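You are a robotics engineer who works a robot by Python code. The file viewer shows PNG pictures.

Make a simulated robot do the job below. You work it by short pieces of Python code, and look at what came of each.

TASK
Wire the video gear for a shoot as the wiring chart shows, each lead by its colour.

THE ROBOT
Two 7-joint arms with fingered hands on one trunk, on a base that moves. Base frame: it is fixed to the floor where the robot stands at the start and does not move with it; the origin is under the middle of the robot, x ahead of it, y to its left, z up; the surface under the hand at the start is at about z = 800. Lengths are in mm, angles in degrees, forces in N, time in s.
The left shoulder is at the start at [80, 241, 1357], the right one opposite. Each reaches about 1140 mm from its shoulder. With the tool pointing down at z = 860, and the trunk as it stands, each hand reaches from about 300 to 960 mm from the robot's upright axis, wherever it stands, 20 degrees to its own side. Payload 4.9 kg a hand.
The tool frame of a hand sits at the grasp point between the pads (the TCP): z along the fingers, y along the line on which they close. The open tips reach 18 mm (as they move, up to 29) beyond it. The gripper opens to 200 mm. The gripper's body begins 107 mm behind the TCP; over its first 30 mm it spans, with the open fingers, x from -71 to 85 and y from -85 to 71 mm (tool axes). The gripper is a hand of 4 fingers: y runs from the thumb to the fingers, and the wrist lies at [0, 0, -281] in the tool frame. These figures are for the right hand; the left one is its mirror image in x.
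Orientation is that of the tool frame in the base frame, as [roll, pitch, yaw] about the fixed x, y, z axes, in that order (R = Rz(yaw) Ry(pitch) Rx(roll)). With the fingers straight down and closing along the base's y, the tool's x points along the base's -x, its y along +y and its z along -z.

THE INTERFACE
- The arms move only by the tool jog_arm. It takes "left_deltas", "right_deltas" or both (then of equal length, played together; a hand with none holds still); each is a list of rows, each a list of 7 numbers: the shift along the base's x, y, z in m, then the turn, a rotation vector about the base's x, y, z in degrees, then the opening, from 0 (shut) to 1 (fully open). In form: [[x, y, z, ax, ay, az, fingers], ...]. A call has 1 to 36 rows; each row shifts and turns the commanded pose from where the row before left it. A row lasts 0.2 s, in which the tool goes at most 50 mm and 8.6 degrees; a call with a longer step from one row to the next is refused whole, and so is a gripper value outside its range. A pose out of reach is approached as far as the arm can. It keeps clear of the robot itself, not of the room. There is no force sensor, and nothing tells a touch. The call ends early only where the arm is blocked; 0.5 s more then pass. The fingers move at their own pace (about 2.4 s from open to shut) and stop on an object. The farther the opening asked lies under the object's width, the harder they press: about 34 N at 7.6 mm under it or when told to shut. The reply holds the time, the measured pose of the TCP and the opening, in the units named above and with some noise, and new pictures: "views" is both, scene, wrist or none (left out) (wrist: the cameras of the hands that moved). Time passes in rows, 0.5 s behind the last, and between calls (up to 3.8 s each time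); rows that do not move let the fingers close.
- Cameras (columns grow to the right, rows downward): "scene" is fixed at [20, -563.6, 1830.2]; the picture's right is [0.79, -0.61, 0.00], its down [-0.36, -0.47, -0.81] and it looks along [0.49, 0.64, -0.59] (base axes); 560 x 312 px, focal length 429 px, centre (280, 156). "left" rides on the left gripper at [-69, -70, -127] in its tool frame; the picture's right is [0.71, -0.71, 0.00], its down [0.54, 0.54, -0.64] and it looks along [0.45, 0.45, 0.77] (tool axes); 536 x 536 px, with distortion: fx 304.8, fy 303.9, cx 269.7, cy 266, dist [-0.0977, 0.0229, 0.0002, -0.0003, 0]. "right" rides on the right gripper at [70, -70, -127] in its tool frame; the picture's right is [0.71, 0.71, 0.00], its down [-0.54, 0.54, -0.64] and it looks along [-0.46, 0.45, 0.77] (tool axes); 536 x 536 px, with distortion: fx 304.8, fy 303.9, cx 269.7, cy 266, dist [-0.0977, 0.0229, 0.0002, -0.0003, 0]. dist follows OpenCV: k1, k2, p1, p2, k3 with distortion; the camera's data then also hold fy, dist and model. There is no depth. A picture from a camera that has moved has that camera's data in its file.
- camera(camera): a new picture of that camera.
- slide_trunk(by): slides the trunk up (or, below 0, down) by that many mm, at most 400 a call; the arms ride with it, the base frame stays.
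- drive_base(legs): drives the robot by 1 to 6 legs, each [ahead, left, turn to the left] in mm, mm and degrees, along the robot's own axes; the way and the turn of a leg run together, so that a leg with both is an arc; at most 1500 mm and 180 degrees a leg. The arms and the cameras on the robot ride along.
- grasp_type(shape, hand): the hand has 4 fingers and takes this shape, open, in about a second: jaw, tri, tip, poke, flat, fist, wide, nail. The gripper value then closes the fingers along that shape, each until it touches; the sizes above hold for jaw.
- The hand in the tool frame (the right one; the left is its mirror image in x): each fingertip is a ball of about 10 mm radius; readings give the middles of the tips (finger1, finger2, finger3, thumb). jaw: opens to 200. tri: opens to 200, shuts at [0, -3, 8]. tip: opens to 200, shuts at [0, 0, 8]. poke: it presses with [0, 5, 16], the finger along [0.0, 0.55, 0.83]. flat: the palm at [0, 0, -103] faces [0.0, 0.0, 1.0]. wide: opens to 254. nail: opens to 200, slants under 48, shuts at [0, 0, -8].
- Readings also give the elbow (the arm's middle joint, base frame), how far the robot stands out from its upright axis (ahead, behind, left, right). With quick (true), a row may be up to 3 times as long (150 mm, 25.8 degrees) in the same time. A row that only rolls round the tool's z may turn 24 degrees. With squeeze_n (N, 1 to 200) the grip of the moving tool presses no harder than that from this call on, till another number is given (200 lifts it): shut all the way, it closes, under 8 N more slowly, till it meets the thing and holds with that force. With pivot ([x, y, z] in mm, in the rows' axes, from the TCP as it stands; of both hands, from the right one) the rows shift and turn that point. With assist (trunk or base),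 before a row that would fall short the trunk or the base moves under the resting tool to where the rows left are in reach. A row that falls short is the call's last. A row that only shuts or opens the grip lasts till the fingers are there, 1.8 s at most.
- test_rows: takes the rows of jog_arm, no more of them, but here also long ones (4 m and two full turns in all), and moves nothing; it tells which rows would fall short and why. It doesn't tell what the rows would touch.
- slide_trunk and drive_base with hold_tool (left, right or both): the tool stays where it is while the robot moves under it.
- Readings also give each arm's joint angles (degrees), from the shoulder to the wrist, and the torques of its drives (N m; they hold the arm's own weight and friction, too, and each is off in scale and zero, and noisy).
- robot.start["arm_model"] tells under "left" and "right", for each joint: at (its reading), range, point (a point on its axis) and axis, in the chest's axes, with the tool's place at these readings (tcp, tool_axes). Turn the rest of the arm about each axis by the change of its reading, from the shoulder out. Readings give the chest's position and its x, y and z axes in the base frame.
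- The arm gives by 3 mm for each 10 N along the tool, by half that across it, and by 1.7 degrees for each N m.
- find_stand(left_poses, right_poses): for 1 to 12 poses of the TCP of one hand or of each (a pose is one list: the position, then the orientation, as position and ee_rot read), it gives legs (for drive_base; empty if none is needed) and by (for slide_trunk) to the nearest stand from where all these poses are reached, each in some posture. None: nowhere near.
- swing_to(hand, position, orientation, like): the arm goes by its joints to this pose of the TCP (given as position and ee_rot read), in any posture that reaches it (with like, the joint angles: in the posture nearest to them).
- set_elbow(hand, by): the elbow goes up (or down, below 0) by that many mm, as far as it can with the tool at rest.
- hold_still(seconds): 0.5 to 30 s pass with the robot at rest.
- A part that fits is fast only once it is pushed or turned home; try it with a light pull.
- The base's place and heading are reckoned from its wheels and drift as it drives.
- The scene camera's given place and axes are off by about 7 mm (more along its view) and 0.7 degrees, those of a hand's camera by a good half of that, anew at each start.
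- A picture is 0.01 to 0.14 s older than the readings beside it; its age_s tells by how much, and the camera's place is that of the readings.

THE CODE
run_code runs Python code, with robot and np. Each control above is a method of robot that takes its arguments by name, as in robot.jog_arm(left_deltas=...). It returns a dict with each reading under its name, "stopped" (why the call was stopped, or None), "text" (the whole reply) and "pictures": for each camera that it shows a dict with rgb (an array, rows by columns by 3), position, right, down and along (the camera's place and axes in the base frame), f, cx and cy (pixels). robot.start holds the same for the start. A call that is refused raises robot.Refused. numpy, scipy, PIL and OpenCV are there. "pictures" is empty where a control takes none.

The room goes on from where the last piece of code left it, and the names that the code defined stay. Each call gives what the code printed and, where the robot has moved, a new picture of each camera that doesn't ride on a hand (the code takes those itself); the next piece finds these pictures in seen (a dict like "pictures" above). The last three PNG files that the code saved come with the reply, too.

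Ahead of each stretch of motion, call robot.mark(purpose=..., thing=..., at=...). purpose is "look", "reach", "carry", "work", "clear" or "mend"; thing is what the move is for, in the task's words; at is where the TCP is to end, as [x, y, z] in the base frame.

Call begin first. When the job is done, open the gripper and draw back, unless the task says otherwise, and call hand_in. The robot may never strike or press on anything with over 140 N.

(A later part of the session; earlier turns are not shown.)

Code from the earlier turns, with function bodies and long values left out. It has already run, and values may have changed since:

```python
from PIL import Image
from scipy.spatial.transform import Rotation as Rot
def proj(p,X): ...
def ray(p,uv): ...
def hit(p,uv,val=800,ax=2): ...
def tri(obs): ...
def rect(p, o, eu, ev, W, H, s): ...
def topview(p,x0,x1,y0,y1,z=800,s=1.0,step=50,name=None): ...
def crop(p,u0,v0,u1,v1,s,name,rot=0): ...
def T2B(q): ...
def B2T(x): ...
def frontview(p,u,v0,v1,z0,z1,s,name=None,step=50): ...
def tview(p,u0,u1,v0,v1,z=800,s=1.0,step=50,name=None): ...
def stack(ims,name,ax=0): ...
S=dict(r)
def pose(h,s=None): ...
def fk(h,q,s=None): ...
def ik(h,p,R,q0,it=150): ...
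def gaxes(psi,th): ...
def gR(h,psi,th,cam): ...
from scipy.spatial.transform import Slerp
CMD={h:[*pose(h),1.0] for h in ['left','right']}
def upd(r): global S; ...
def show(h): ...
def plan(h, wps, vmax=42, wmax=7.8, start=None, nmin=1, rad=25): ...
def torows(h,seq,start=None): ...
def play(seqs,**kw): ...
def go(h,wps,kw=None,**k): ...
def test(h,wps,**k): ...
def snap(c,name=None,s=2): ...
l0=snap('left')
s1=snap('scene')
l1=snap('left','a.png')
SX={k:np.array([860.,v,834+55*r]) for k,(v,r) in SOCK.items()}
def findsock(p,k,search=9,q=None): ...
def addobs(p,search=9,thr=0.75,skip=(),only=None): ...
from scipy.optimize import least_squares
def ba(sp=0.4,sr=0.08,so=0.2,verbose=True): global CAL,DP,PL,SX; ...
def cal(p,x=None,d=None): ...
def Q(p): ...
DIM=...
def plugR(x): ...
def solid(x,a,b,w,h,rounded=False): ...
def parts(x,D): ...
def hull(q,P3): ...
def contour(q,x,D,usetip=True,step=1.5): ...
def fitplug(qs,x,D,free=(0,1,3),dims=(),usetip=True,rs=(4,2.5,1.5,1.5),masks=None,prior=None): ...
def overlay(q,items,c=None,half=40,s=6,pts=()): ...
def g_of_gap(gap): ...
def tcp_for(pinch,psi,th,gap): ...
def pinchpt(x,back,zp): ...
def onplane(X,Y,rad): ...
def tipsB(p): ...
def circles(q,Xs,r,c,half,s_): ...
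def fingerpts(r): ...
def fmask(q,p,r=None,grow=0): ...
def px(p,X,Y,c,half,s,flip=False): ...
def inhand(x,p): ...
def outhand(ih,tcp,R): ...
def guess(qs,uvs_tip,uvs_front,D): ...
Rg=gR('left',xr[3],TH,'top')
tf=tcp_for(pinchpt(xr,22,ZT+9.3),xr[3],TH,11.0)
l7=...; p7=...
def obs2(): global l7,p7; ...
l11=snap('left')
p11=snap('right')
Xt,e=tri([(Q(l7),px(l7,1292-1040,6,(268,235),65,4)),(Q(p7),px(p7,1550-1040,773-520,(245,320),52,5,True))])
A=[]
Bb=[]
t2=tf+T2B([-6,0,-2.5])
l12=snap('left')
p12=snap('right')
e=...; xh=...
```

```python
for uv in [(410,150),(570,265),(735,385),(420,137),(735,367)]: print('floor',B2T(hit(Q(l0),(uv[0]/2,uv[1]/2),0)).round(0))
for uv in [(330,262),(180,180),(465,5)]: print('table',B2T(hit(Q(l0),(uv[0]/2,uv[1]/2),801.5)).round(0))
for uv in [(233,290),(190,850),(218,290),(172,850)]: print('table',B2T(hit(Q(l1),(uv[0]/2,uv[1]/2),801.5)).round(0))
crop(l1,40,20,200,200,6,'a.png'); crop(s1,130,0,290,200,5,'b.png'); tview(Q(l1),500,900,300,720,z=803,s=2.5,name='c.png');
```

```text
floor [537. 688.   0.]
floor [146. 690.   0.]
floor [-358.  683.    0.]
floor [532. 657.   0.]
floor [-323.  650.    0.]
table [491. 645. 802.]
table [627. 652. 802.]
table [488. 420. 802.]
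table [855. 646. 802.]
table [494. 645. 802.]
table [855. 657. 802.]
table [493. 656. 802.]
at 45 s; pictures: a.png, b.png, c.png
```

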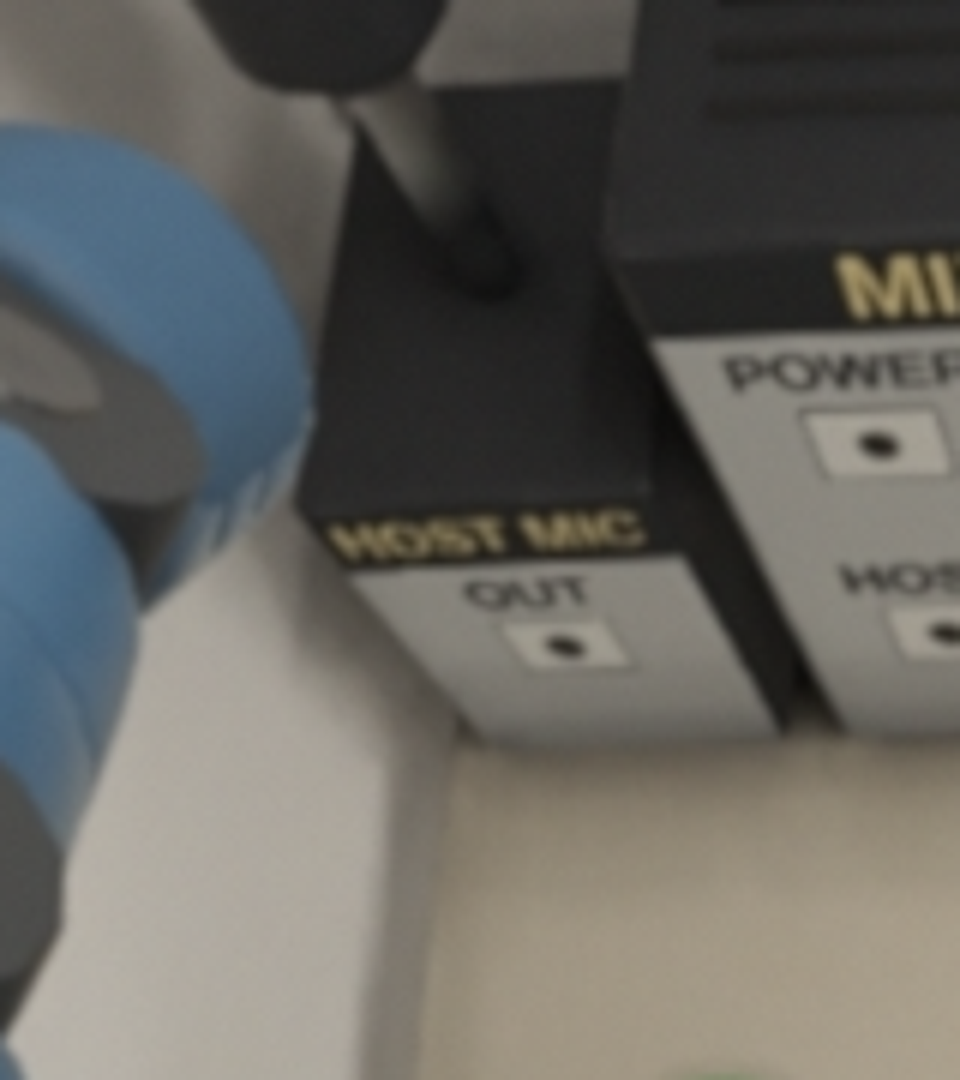

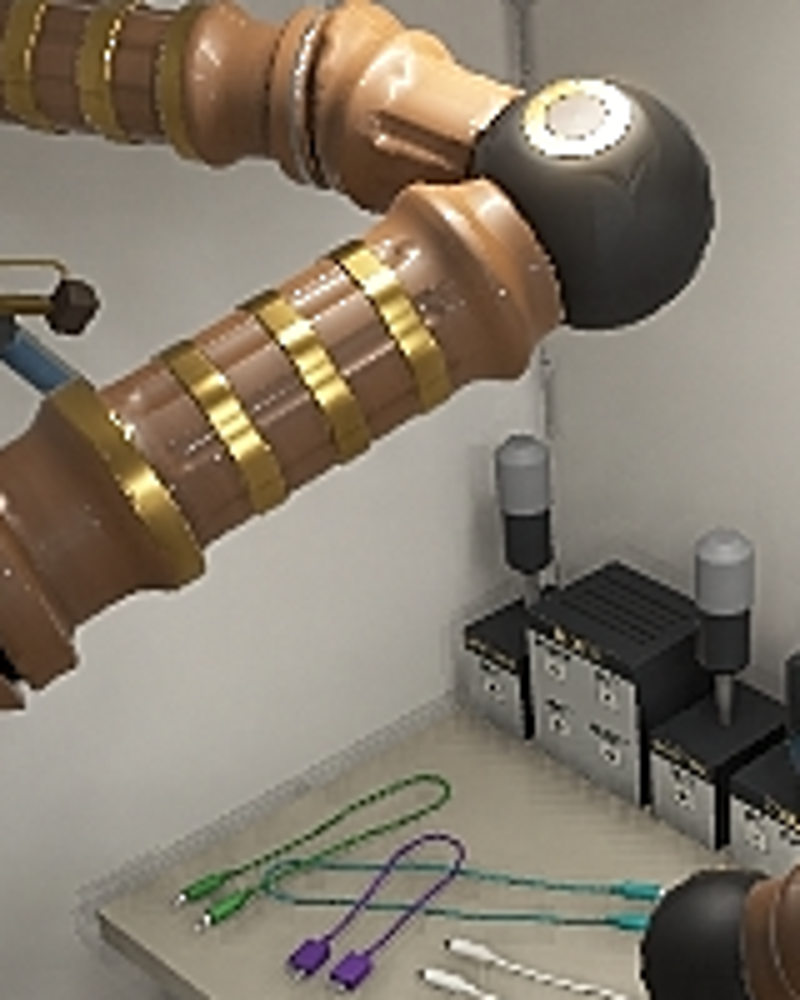

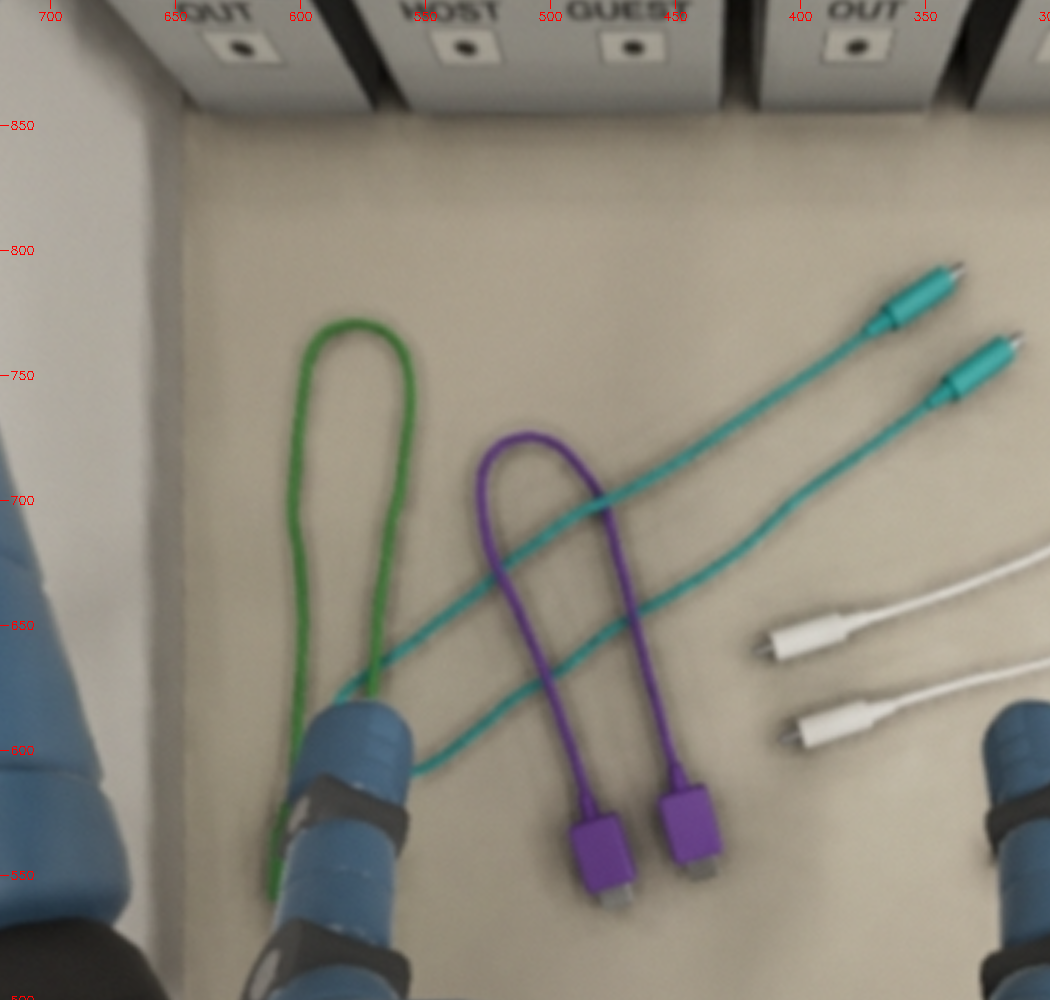

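```python
xh=np.array([802.5,-150.9,851.3,-5.4,2.5,0]); IH=inhand(xh,l12); lref=l12
def plan(h,wps,vmax=42,wmax=7.8,start=None,nmin=1,ramp=2):
    p0,R0,g0=start or CMD[h]
    ps=[np.array(p0,float)];Rs=[R0];gs=[g0]
    for p,R,g in wps:
        ps.append(ps[-1] if p is None else np.array(p,float));Rs.append(Rs[-1] if R is None else R);gs.append(gs[-1] if g is None else g)
    d=[max(np.linalg.norm(ps[i+1]-ps[i])/vmax,np.degrees(Rot.from_matrix(Rs[i+1]@Rs[i].T).magnitude())/wmax,1e-3) for i in range(len(ps)-1)]
    t=np.r_[0,np.cumsum(d)];Tt=t[-1]
    if Tt<1.5: ramp=1
    n=max(int(np.ceil(Tt)),nmin-ramp+1,1)
    ts=np.minimum(np.arange(1,n+1)/n*Tt,Tt)
    sl=Slerp(t,Rot.from_matrix(np.array(Rs)))
    pp=np.stack([np.interp(ts,t,np.array(ps)[:,k]) for k in range(3)],1); qq=sl(ts)
    P_=[ps[0]]*(ramp-1)+list(pp)+[pp[-1]]*(ramp-1); R_=[R0]*(ramp-1)+list(qq.as_matrix())+[Rs[-1]]*(ramp-1)
    out=[];g=g0
    for i in range(n+ramp-1):
        k=min(int(np.searchsorted(t,ts[min(i,n-1)]-1e-9)),len(gs)-1)
        out.append((np.mean(P_[i:i+ramp],0),Rot.from_matrix(np.array(R_[i:i+ramp])).mean().as_matrix(),gs[max(k,1)]))
    return out
wl=[(T2B([770,-120,1020]),None,None),(T2B([775,-95,1240]),gR('left',0,50,'top'),None),(T2B([790,200,1255]),None,None),(T2B([855,490,1250]),None,None)]
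test('left',wl,vmax=42,ramp=6)
robot.mark(purpose="carry", thing="red lead's plug", at=[float(a) for a in T2B([840,604,858])])
go('left',wl,vmax=42,ramp=6)
print(S['left_fingertips'])
l13=snap('left','a.png'); s3=snap('scene'); crop(s3,170,10,350,210,5,'b.png')
```

```text
29 every row is in reach
left fingertips at the last pose, as now bent (base frame): [[765.0, 637.0, 1252.0], [757.0, 641.0, 1240.0], [761.0, 618.0, 1240.0], [769.0, 623.0, 1252.0]]
left T [ 853.4  491.  1248.8] err [-1.6  1.  -1.2] rerr [ 0.1  -0.04 -0.06] gap 10.2 q [-12.5, 89.4, 80.3, 106.5, -42.2, -91.7, 56.0] elbowT [ 551.   89. 1362.] t 54.6 stop None
[[-13.8, -0.8, 8.4], [0.0, 15.9, 7.8], [14.6, -1.1, 8.9], [0.5, -14.5, 9.0]]
at 55 s; pictures: scene, a.png, b.png
```

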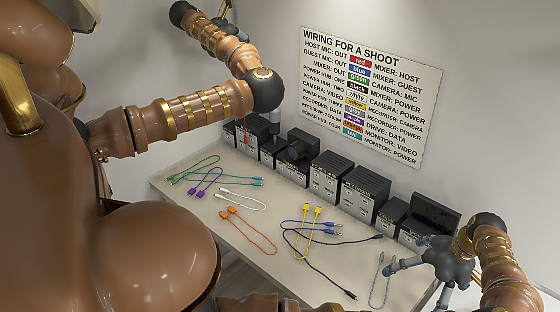

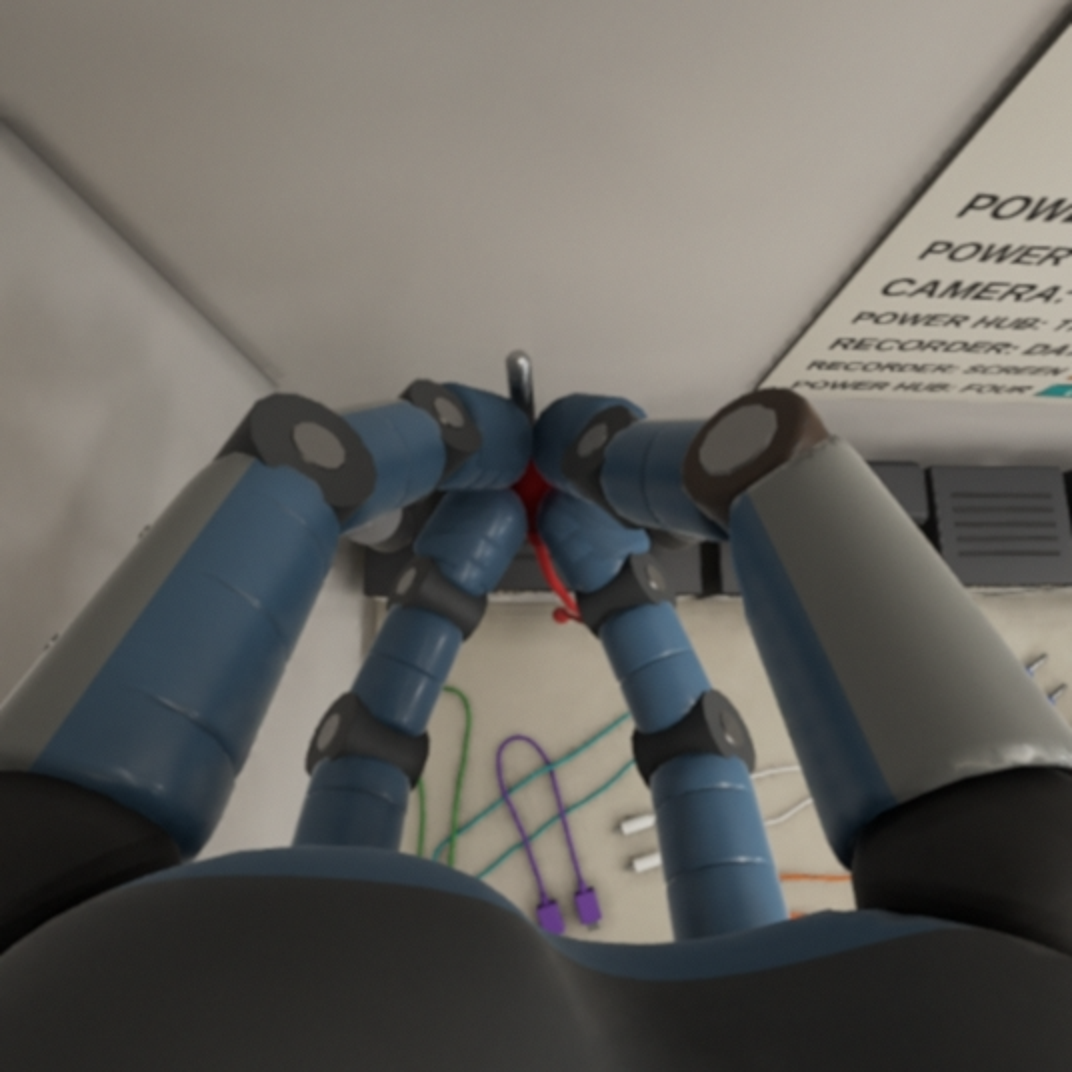

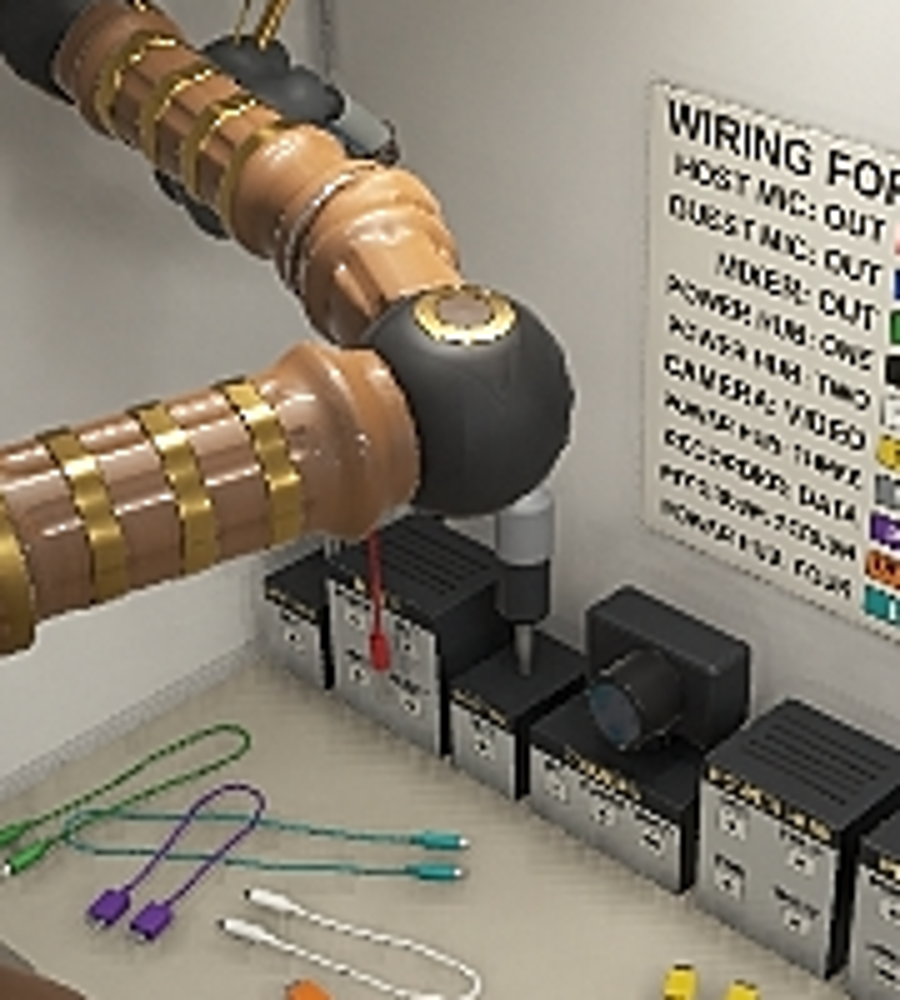

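```python
def calS(p,x):
    q=dict(p); M=np.stack([p['right'],p['down'],p['along']],1); uu,_,vt=np.linalg.svd(M); M=uu@vt
    q['position']=p['position']+M@x[:3]; M=M@Rot.from_rotvec(np.radians(x[3:])).as_matrix(); q['right'],q['down'],q['along']=M.T; return q
so=[]
for k in SX:
    f_=findsock(s3,k,14,q=s3)
    if f_ and f_[1]>0.7: so.append((SX[k],f_[0],k))
print([(k,np.round(proj(s3,T2B(X))-uv,1).tolist()) for X,uv,k in so])
# plugs on the table as further points
extra=[]
for X,q_,uv in [([778,352,807],l1,(669.5,384.5)),([750,327,807],l1,(706.5,427.5)),([557,480,806],l1,(467,744)),([569,444,806],l1,(526,722)),([644,396,807],l1,(606,597))]:
    extra.append(B2T(hit(Q(q_),(uv[0]/2-.25,uv[1]/2-.25),X[2]+3)))
uvs=[(442,840),(438,872),(108,907),(151,921),(268,901)]
ex=[(X,(170+u/5-.4,10+v/5-.4),'p') for X,(u,v) in zip(extra,uvs)]
fs=lambda x:np.r_[np.concatenate([(proj(calS(s3,x),T2B(X))-uv)/0.3 for X,uv,k in so+ex]),x/np.array([7,7,12,.7,.7,.7])]
sol=least_squares(fs,np.zeros(6),loss='soft_l1');CS=sol.x;print(CS.round(2),(sol.fun[:-6]*0.3).round(1))
def Q(p): return calS(p,CS) if p['cam']=='scene' else cal(p,None,DP.get(p['id']))
Xb,e=tri([(Q(s3),(170+379/5-.4,10+634/5-.4)),(Q(l13),(561/2-.25,615/2-.25))]);print('hanging plug rear',B2T(Xb).round(1),e)
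stack([overlay(Q(l12),[],c=(268,225),half=65,s=6),overlay(Q(l13),[],c=(268,225),half=65,s=6)],'a.png',1)
tview(Q(s3),480,900,-360,680,z=805,s=1.5,name='b.png');
```

```text
[('c_power', [2.7, 3.6]), ('c_video', [2.9, 3.5]), ('r_camera', [1.5, 2.6])]
[  1.15  -0.79 -52.67  -0.06  -0.07   0.76] [ 2.9  2.8  2.8  2.4  0.  -0.2 -1.7 -0.2 -2.1 -0.6  0.2  0.4  0.  -0.  -0.3 -0.3]
hanging plug rear [838.5 469.7 919.6] [array([-0.5,  0.1]), array([ 0.8, -1. ])]
at 55 s; pictures: a.png, b.png
```

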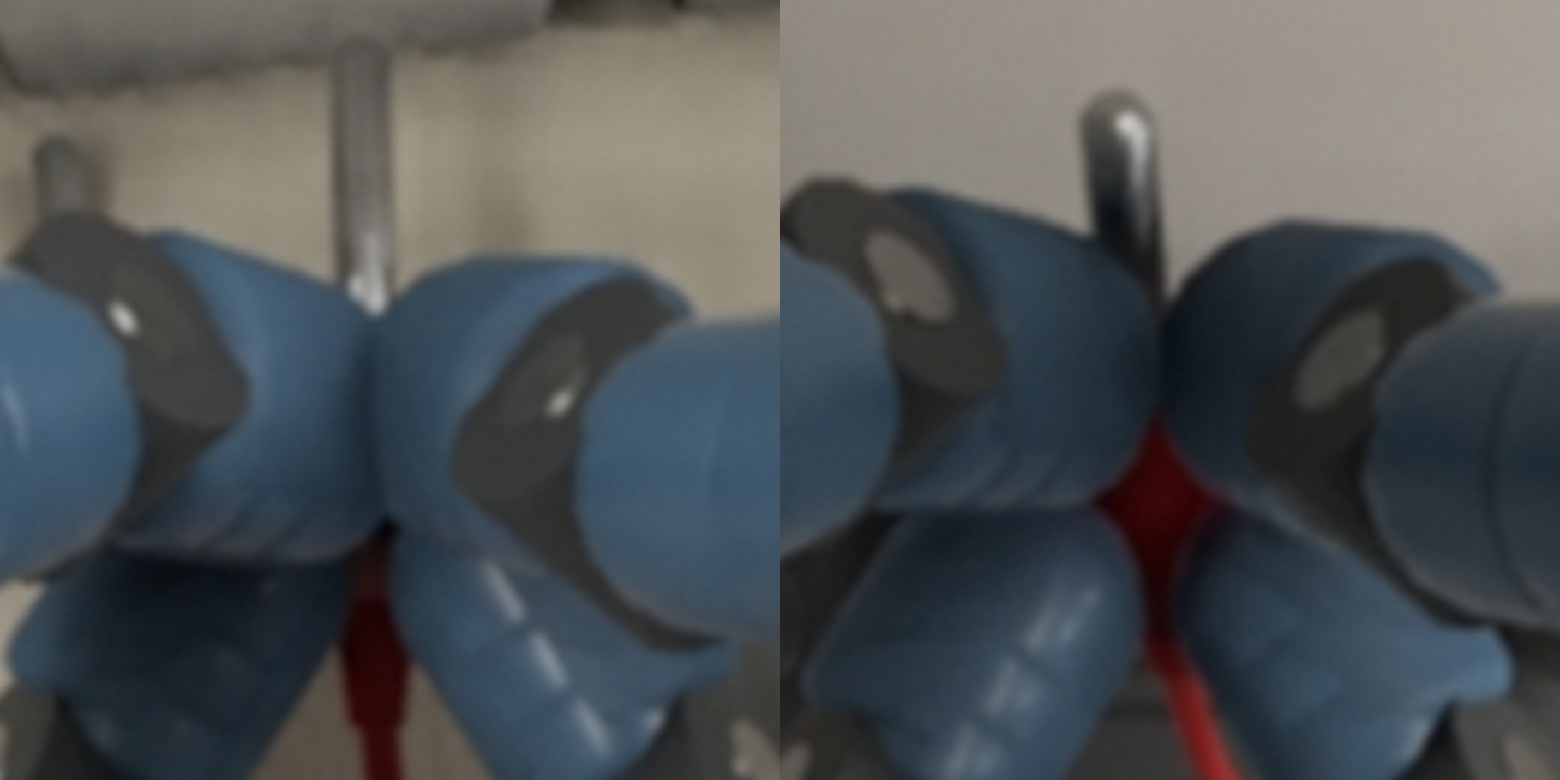

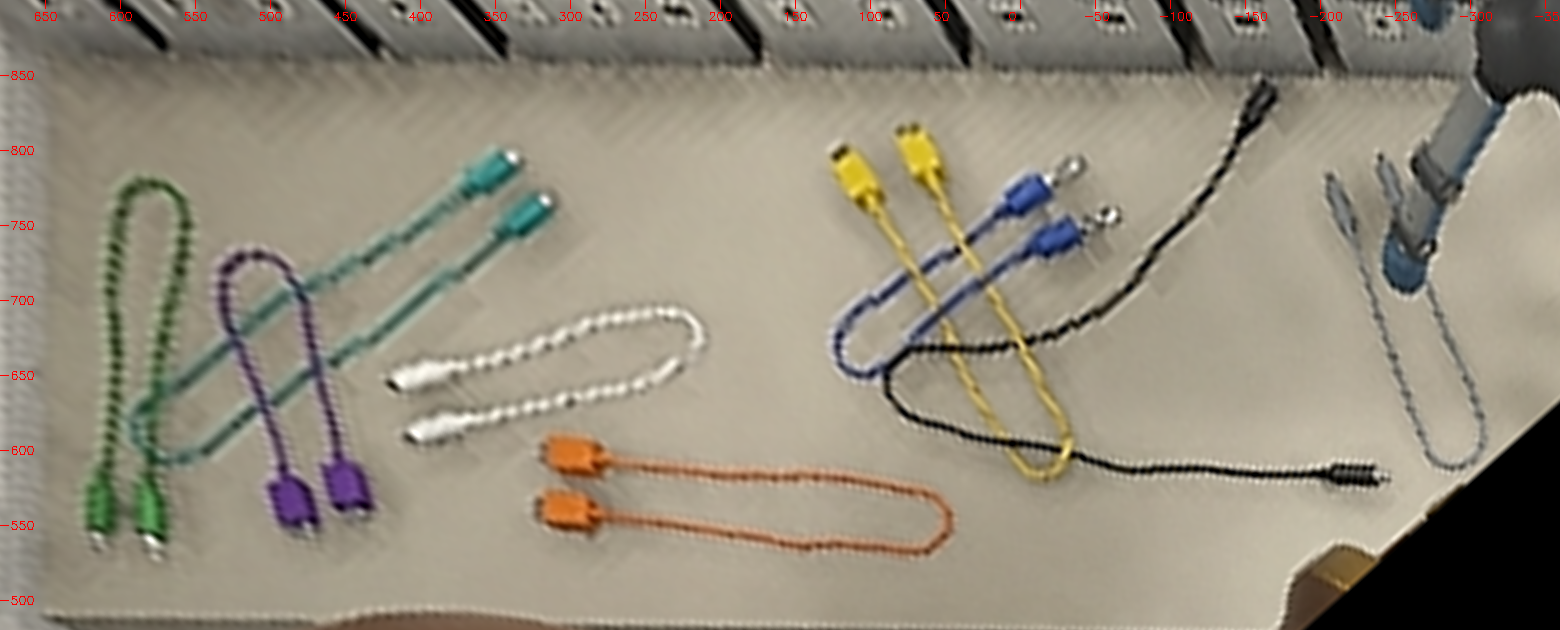

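```python
print(B2T(hit(Q(l13),(561/2-.25,615/2-.25),915)))
wl=[(T2B([850,505,1196]),None,None),(T2B([785,512,1125]),None,None),(T2B([705,520,1020]),None,None),(T2B([700,565,920]),None,None),(T2B([785,588,862]),None,None)]
test('left',wl,vmax=30,ramp=3)
go('left',wl,vmax=30,ramp=3)
print(S['left_fingertips'])
l14=snap('left','a.png'); s4=snap('scene'); crop(s4,130,60,310,220,6,'b.png')
```

```text
[837.15136997 470.7876547  915.        ]
19 every row is in reach
left fingertips at the last pose, as now bent (base frame): [[683.0, 726.0, 864.0], [671.0, 725.0, 848.0], [674.0, 703.0, 848.0], [687.0, 705.0, 864.0]]
left T [783.8 587.8 861.3] err [-1.2 -0.2 -0.7] rerr [ 0.06  0.08 -0.  ] gap 10.0 q [-0.2, 65.9, 106.9, 92.8, -13.2, -80.7, 34.2] elbowT [ 526.  193. 1165.] t 61.2 stop None
[[-15.0, 0.3, 7.7], [-0.3, 15.2, 8.3], [15.7, 0.6, 8.4], [0.5, -14.5, 9.0]]
at 61 s; pictures: scene, a.png, b.png
```

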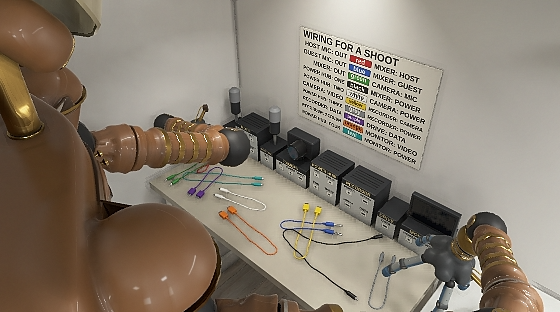

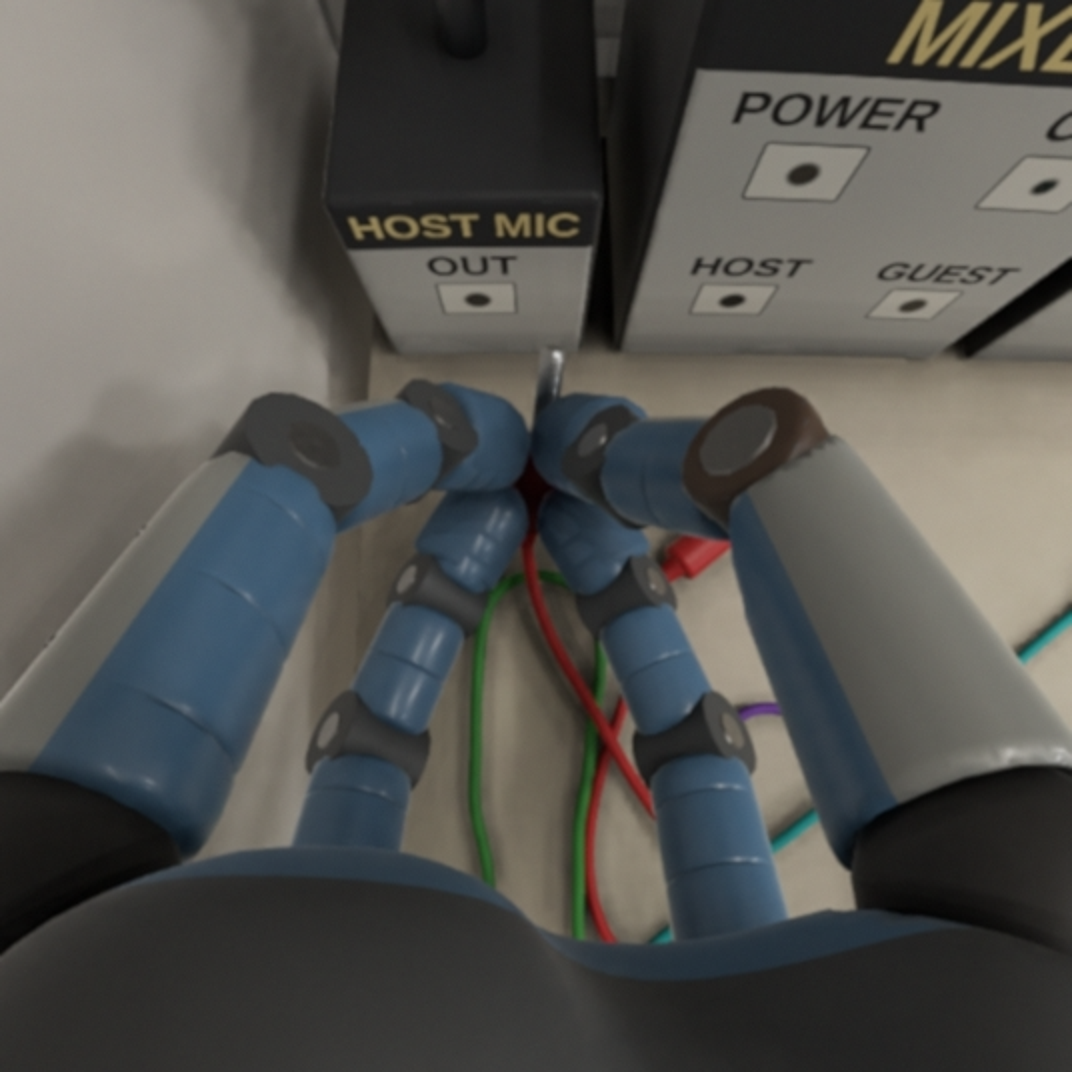

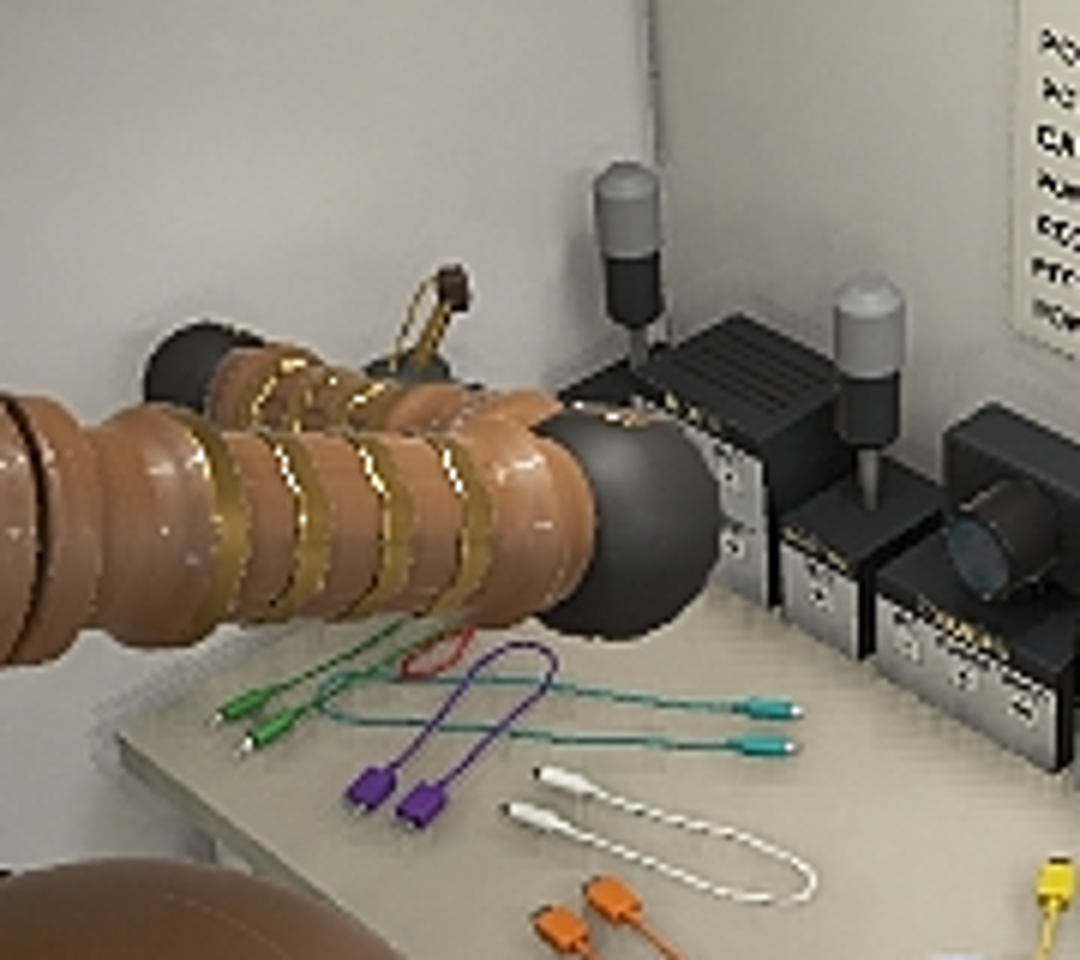

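```python
def sim(h,seq,q0=None):
    q=np.array(q0 if q0 is not None else S[h+'_joint angles']); out=[]
    for p,R,g in seq:
        q,e=ik(h,p,R,q); out.append((q.copy(),e,B2T(fk(h,q)[2][3]),B2T(fk(h,q)[2][5])))
    return out
def showsim(h,seq,every=4):
    o=sim(h,seq)
    for i in list(range(0,len(o),every))+[len(o)-1]: print(i,o[i][0].round(0),round(o[i][1],1),'elbow',o[i][2].round(0),'wrist',o[i][3].round(0))
wr=[(T2B([700,-150,970]),gR('right',30,30,'right'),0.75),(T2B([720,150,960]),gR('right',45,60,'top'),None),(T2B([745,385,900]),gR('right',75,75,'top'),None)]
test('right',wr); showsim('right',plan('right',wr))
```

```text
27 every row is in reach
right fingertips at the last pose, as now bent (base frame): [[747.0, 527.0, 974.0], [743.0, 487.0, 824.0], [589.0, 500.0, 823.0], [592.0, 541.0, 974.0]]
0 [  40.   82. -108.   76.  104.  -60. -112.] 0.0 elbow [ 352. -565. 1281.] wrist [ 715. -420. 1143.]
4 [  39.   92. -112.  103.   76.  -45.  -95.] 0.0 elbow [ 364. -562. 1355.] wrist [ 617. -272. 1199.]
8 [  31.   93. -114.  112.   48.  -45.  -89.] 0.0 elbow [ 400. -518. 1365.] wrist [ 556. -173. 1195.]
12 [  23.   92. -118.  112.   27.  -45.  -96.] 0.0 elbow [ 434. -465. 1350.] wrist [ 532. -110. 1160.]
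16 [  15.   91. -122.  107.   10.  -41. -106.] 0.0 elbow [ 460. -406. 1343.] wrist [ 530.  -61. 1124.]
20 [   6.   89. -125.   97.   -6.  -31. -115.] 0.0 elbow [ 477. -344. 1325.] wrist [ 557.  -12. 1090.]
24 [  -4.   63.  -98.   65.  -38.    3. -120.] 0.0 elbow [ 436. -253. 1146.] wrist [ 638.   80. 1005.]
26 [ -19.   54.  -71.   42.  -41.   24. -138.] 0.2 elbow [ 398. -156. 1104.] wrist [675. 123. 973.]
at 61 s; pictures: scene
```

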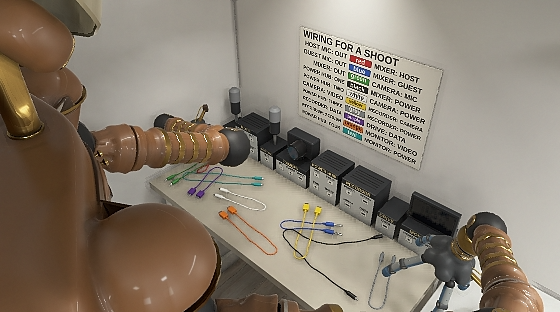

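```python
robot.mark(purpose="look", thing="red lead's plug at the host mic", at=[float(a) for a in T2B([745,385,900])])
go('right',wr,vmax=45,ramp=3)
p14=snap('right','a.png'); l15=snap('left')
c_=proj(Q(p14),T2B([800,588,850])); Image.fromarray(overlay(Q(p14),[],c=c_,half=70,s=8)).save('b.png'); print(c_)
```

```text
right T [746.2 385.4 900.7] err [1.2 0.4 0.7] rerr [-0.11  0.18 -0.01] gap 147.2 q [-16.4, 55.7, -77.5, 45.1, -34.2, 21.5, -140.1] elbowT [ 404. -167. 1113.] t 67.8 stop None
[267.00799697 129.36327372]
at 68 s; pictures: scene, a.png, b.png
```

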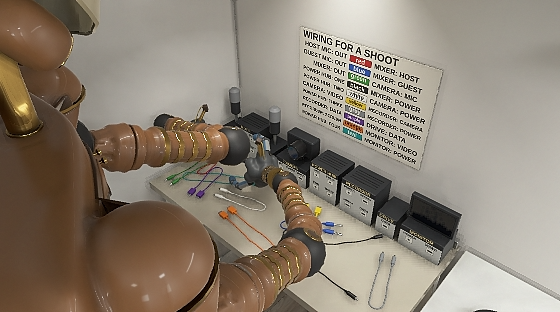

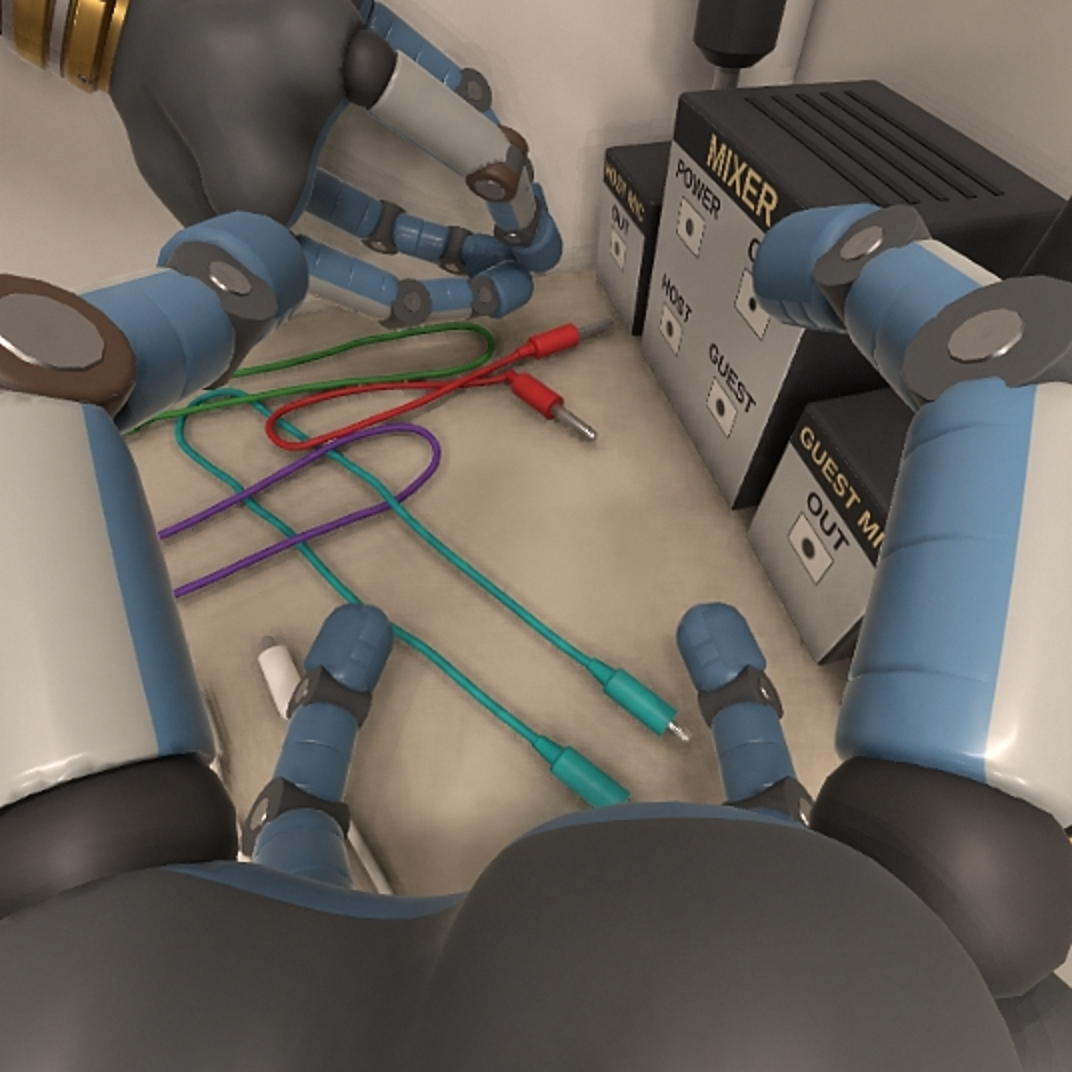

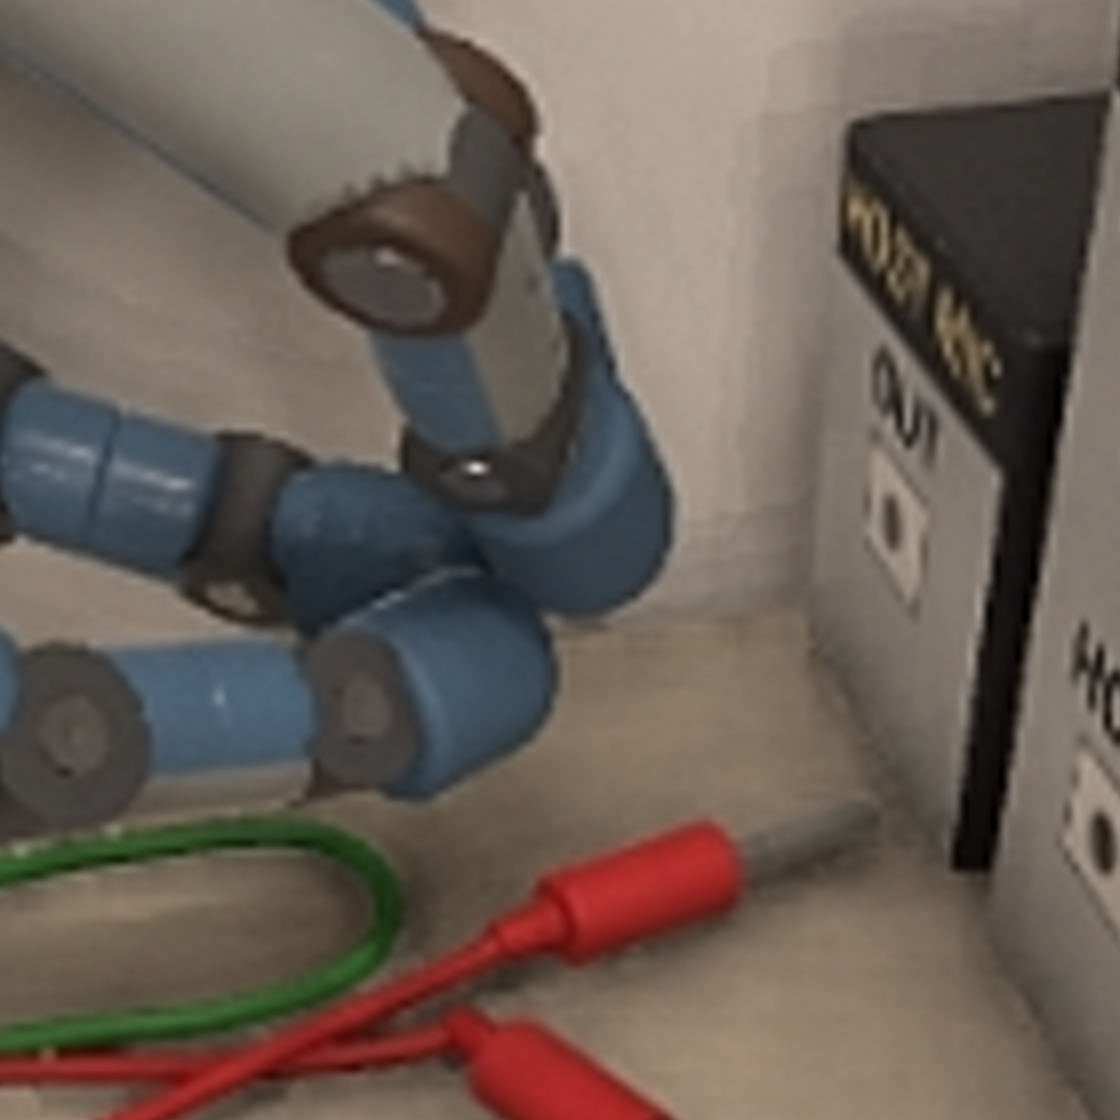

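```python
addobs(l15,search=4); addobs(p14,search=4); ba(sp=0.4,sr=0.08,so=0.12,verbose=True)
h2=lambda a,b:(a/2-.25,b/2-.25)
xa=guess([Q(p14)],[h2(613,324)],[h2(577,333)],DIM['jack']); xb=guess([Q(p14)],[h2(597,437)],[h2(555,406)],DIM['jack'])
xa,_,e=fitplug([Q(p14),Q(l15)],xa,DIM['jack'],masks=[None,fmask(Q(l15),l15)]);print(xa.round(1),e)
xb,_,e=fitplug([Q(p14),Q(l15)],xb,DIM['jack'],masks=[None,fmask(Q(l15),l15)]);print(xb.round(1),e)
stack([overlay(Q(p14),[(xa,DIM['jack']),(xb,DIM['jack'])],c=(275,190),half=60,s=6),overlay(Q(l15),[(xa,DIM['jack']),(xb,DIM['jack'])],c=(310,260),half=120,s=3)],'a.png',1)
tview(Q(p14),620,870,400,670,z=806,s=4,step=20,name='b.png');
```

```text
69 left {'host': ([604.2, 841.7], 0.95), 'mx_power': ([523.7, 896.9], 0.98), 'mx_host': ([523.8, 841.5], 0.94), 'mx_guest': ([463.3, 841.4], 0.94)}
68 right {'host': ([601.5, 841.3], 0.83), 'mx_power': ([521.4, 896.2], 0.91), 'mx_host': ([521.7, 841.4], 0.89), 'mx_guest': ([461.8, 841.5], 0.91), 'guest': ([382.1, 841.6], 0.91)}
rms px 0.048 max 0.15 plane [855.52  -3.1  841.04 896.01] [0.34 0.75 0.67 0.67]
left [ 3.49  1.55  4.89 -0.02  0.06  0.18] [0.61 0.5  0.75 0.08 0.05 0.06]
right [ 2.07 -0.33 -5.91 -0.12 -0.04  0.12] [0.43 0.39 0.86 0.05 0.06 0.06]
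0 right [ 0.15  0.37 -0.05  0.02 -0.06  0.02]
2 right [-0.13 -0.13 -0.07  0.01  0.01 -0.05]
4 left [-0.15 -0.16  0.07 -0.01  0.02 -0.08]
5 right [ 0.03 -0.06  0.   -0.01 -0.01  0.  ]
6 left [-0.16  0.23  0.35  0.02  0.01 -0.  ]
7 left [-0.   -0.08  0.12 -0.02 -0.01  0.04]
8 right [ 0.01  0.13  0.   -0.02 -0.01 -0.02]
19 left [ 0.04  0.15 -0.16  0.04  0.02  0.  ]
20 right [ 0.09 -0.38 -0.07  0.04  0.01  0.02]
68 right [-0.11  0.1   0.23  0.05 -0.02  0.  ]
69 left [ 0.25 -0.18 -0.45 -0.03 -0.05  0.03]
{'host': np.float64(603.9), 'mx_power': np.float64(523.8), 'mx_out': np.float64(463.8), 'mx_host': np.float64(523.8), 'mx_guest': np.float64(463.8), 'guest': np.float64(383.8), 'c_mic': np.float64(306.8), 'c_power': np.float64(258.7), 'c_video': np.float64(210.8), 'one': np.float64(138.7), 'four': np.float64(78.7), 'two': np.float64(138.7), 'three': np.float64(78.7), 'r_power': np.float64(0.8), 'r_screen': np.float64(-63.3), 'r_camera': np.float64(0.8), 'r_data': np.float64(-63.3), 'drive': np.float64(-146.3), 'm_power': np.float64(-231.3), 'm_video': np.float64(-301.1)}
[819.2 571.8 808.5  10.2   0.    0. ] 0.39946586700648107
[789.6 515.7 808.5 -65.5   0.    0. ] 0.5275227243947281
at 68 s; pictures: a.png, b.png
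```

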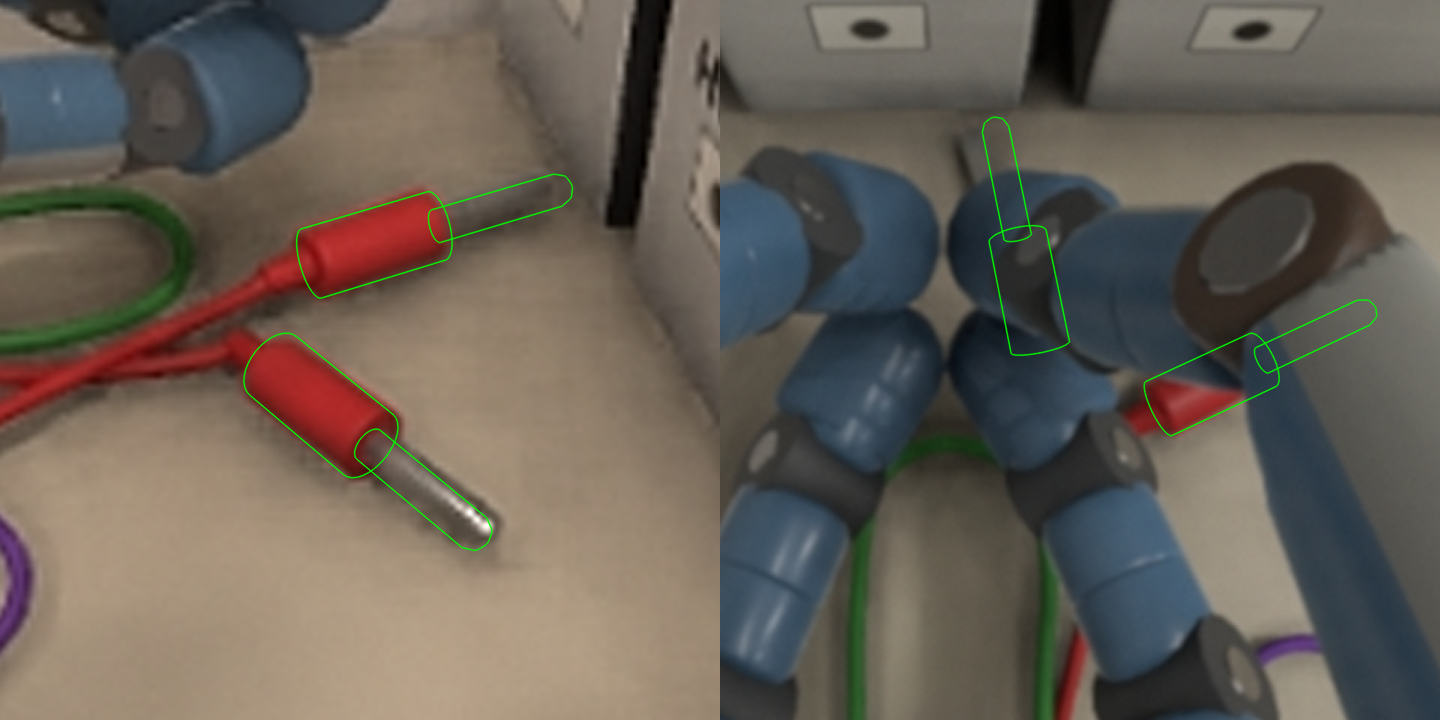

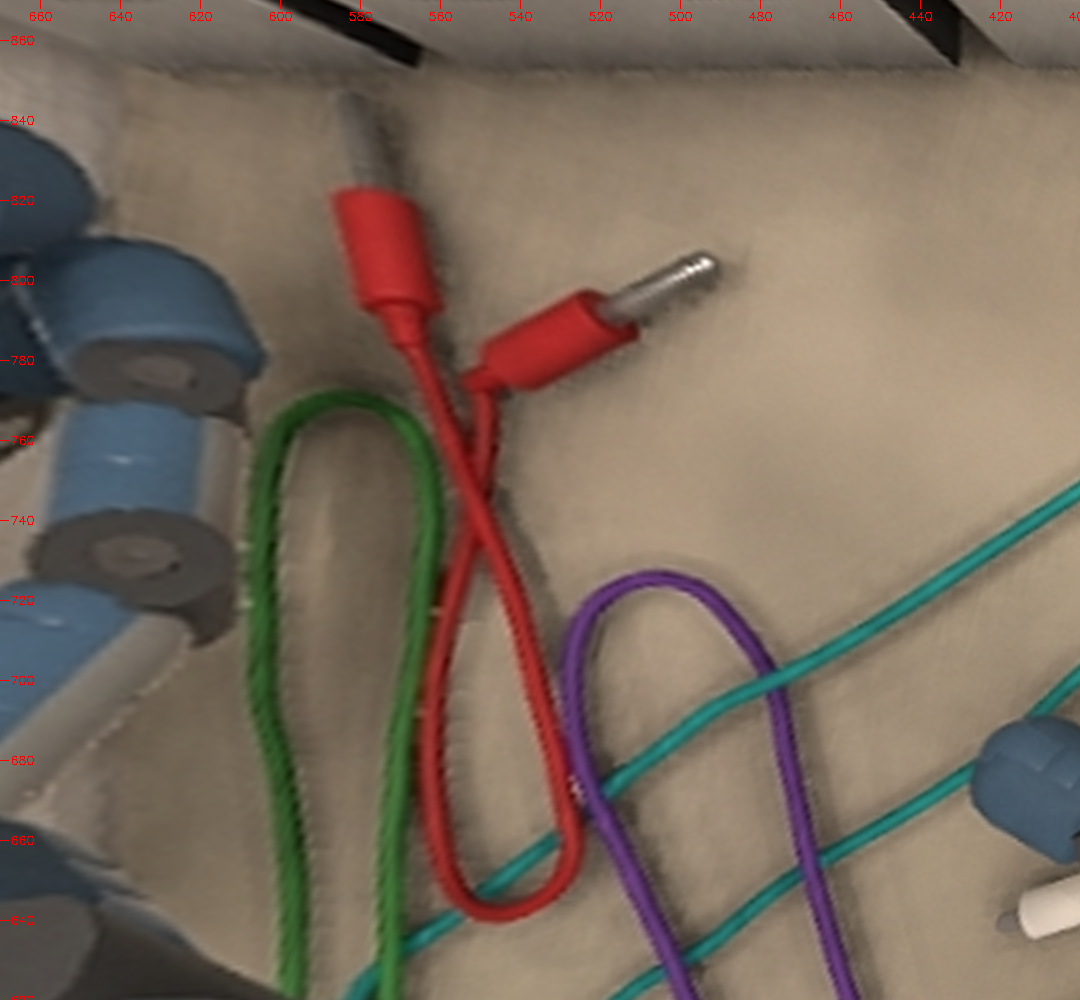

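```python
ZT=801.2
xb=np.array([790.2,516.0,808,-65,0,0]); TH=10
Rb=gR('left',xb[3],TH,'top')
tb=tcp_for(pinchpt(xb,24,ZT+10.5),xb[3],TH,13)
robot.mark(purpose="mend", thing="red lead's other plug", at=[float(a) for a in tb])
wl=[(tb+T2B([-8,12,45]),Rb,g_of_gap(21)),(tb+T2B([0,0,22]),None,None)]
wr=[(T2B([722,290,915]),None,None)]
test('left',wl); showsim('left',plan('left',wl))
play({'left':plan('left',wl,vmax=20),'right':plan('right',wr)})
l16=snap('left','a.png');p16=snap('right','b.png')
```

```text
12 every row is in reach
left fingertips at the last pose, as now bent (base frame): [[700.0, 647.0, 838.0], [688.0, 664.0, 834.0], [672.0, 652.0, 834.0], [683.0, 635.0, 838.0]]
0 [  0.  66. 105.  91. -16. -81.  33.] 0.0 elbow [ 525.  198. 1163.] wrist [ 575.  593. 1049.]
4 [  3.  62.  91.  84. -30. -91.  26.] 0.0 elbow [ 518.  222. 1148.] wrist [ 637.  616. 1099.]
8 [  6.  60.  78.  73. -42. -97.  16.] 0.0 elbow [ 516.  240. 1144.] wrist [ 720.  601. 1135.]
11 [  6.  59.  73.  66. -46. -96.  14.] 0.2 elbow [ 512.  241. 1137.] wrist [ 766.  568. 1121.]
left T [785.7 527.2 843.7] err [-0.6  2.9 -0.7] rerr [-0.01 -0.05  0.06] gap 38.3 q [6.0, 58.6, 72.8, 67.2, -45.9, -97.0, 12.8] elbowT [ 508.  237. 1134.] t 70.7 stop None
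right T [723.2 290.7 916.9] err [1.2 0.7 1.9] rerr [-0.18  0.18 -0.08] gap 147.2 q [2.8, 56.5, -91.1, 67.1, -39.3, 16.0, -131.0] elbowT [ 409. -294. 1112.] t 70.7 stop None
at 71 s; pictures: scene, a.png, b.png
```

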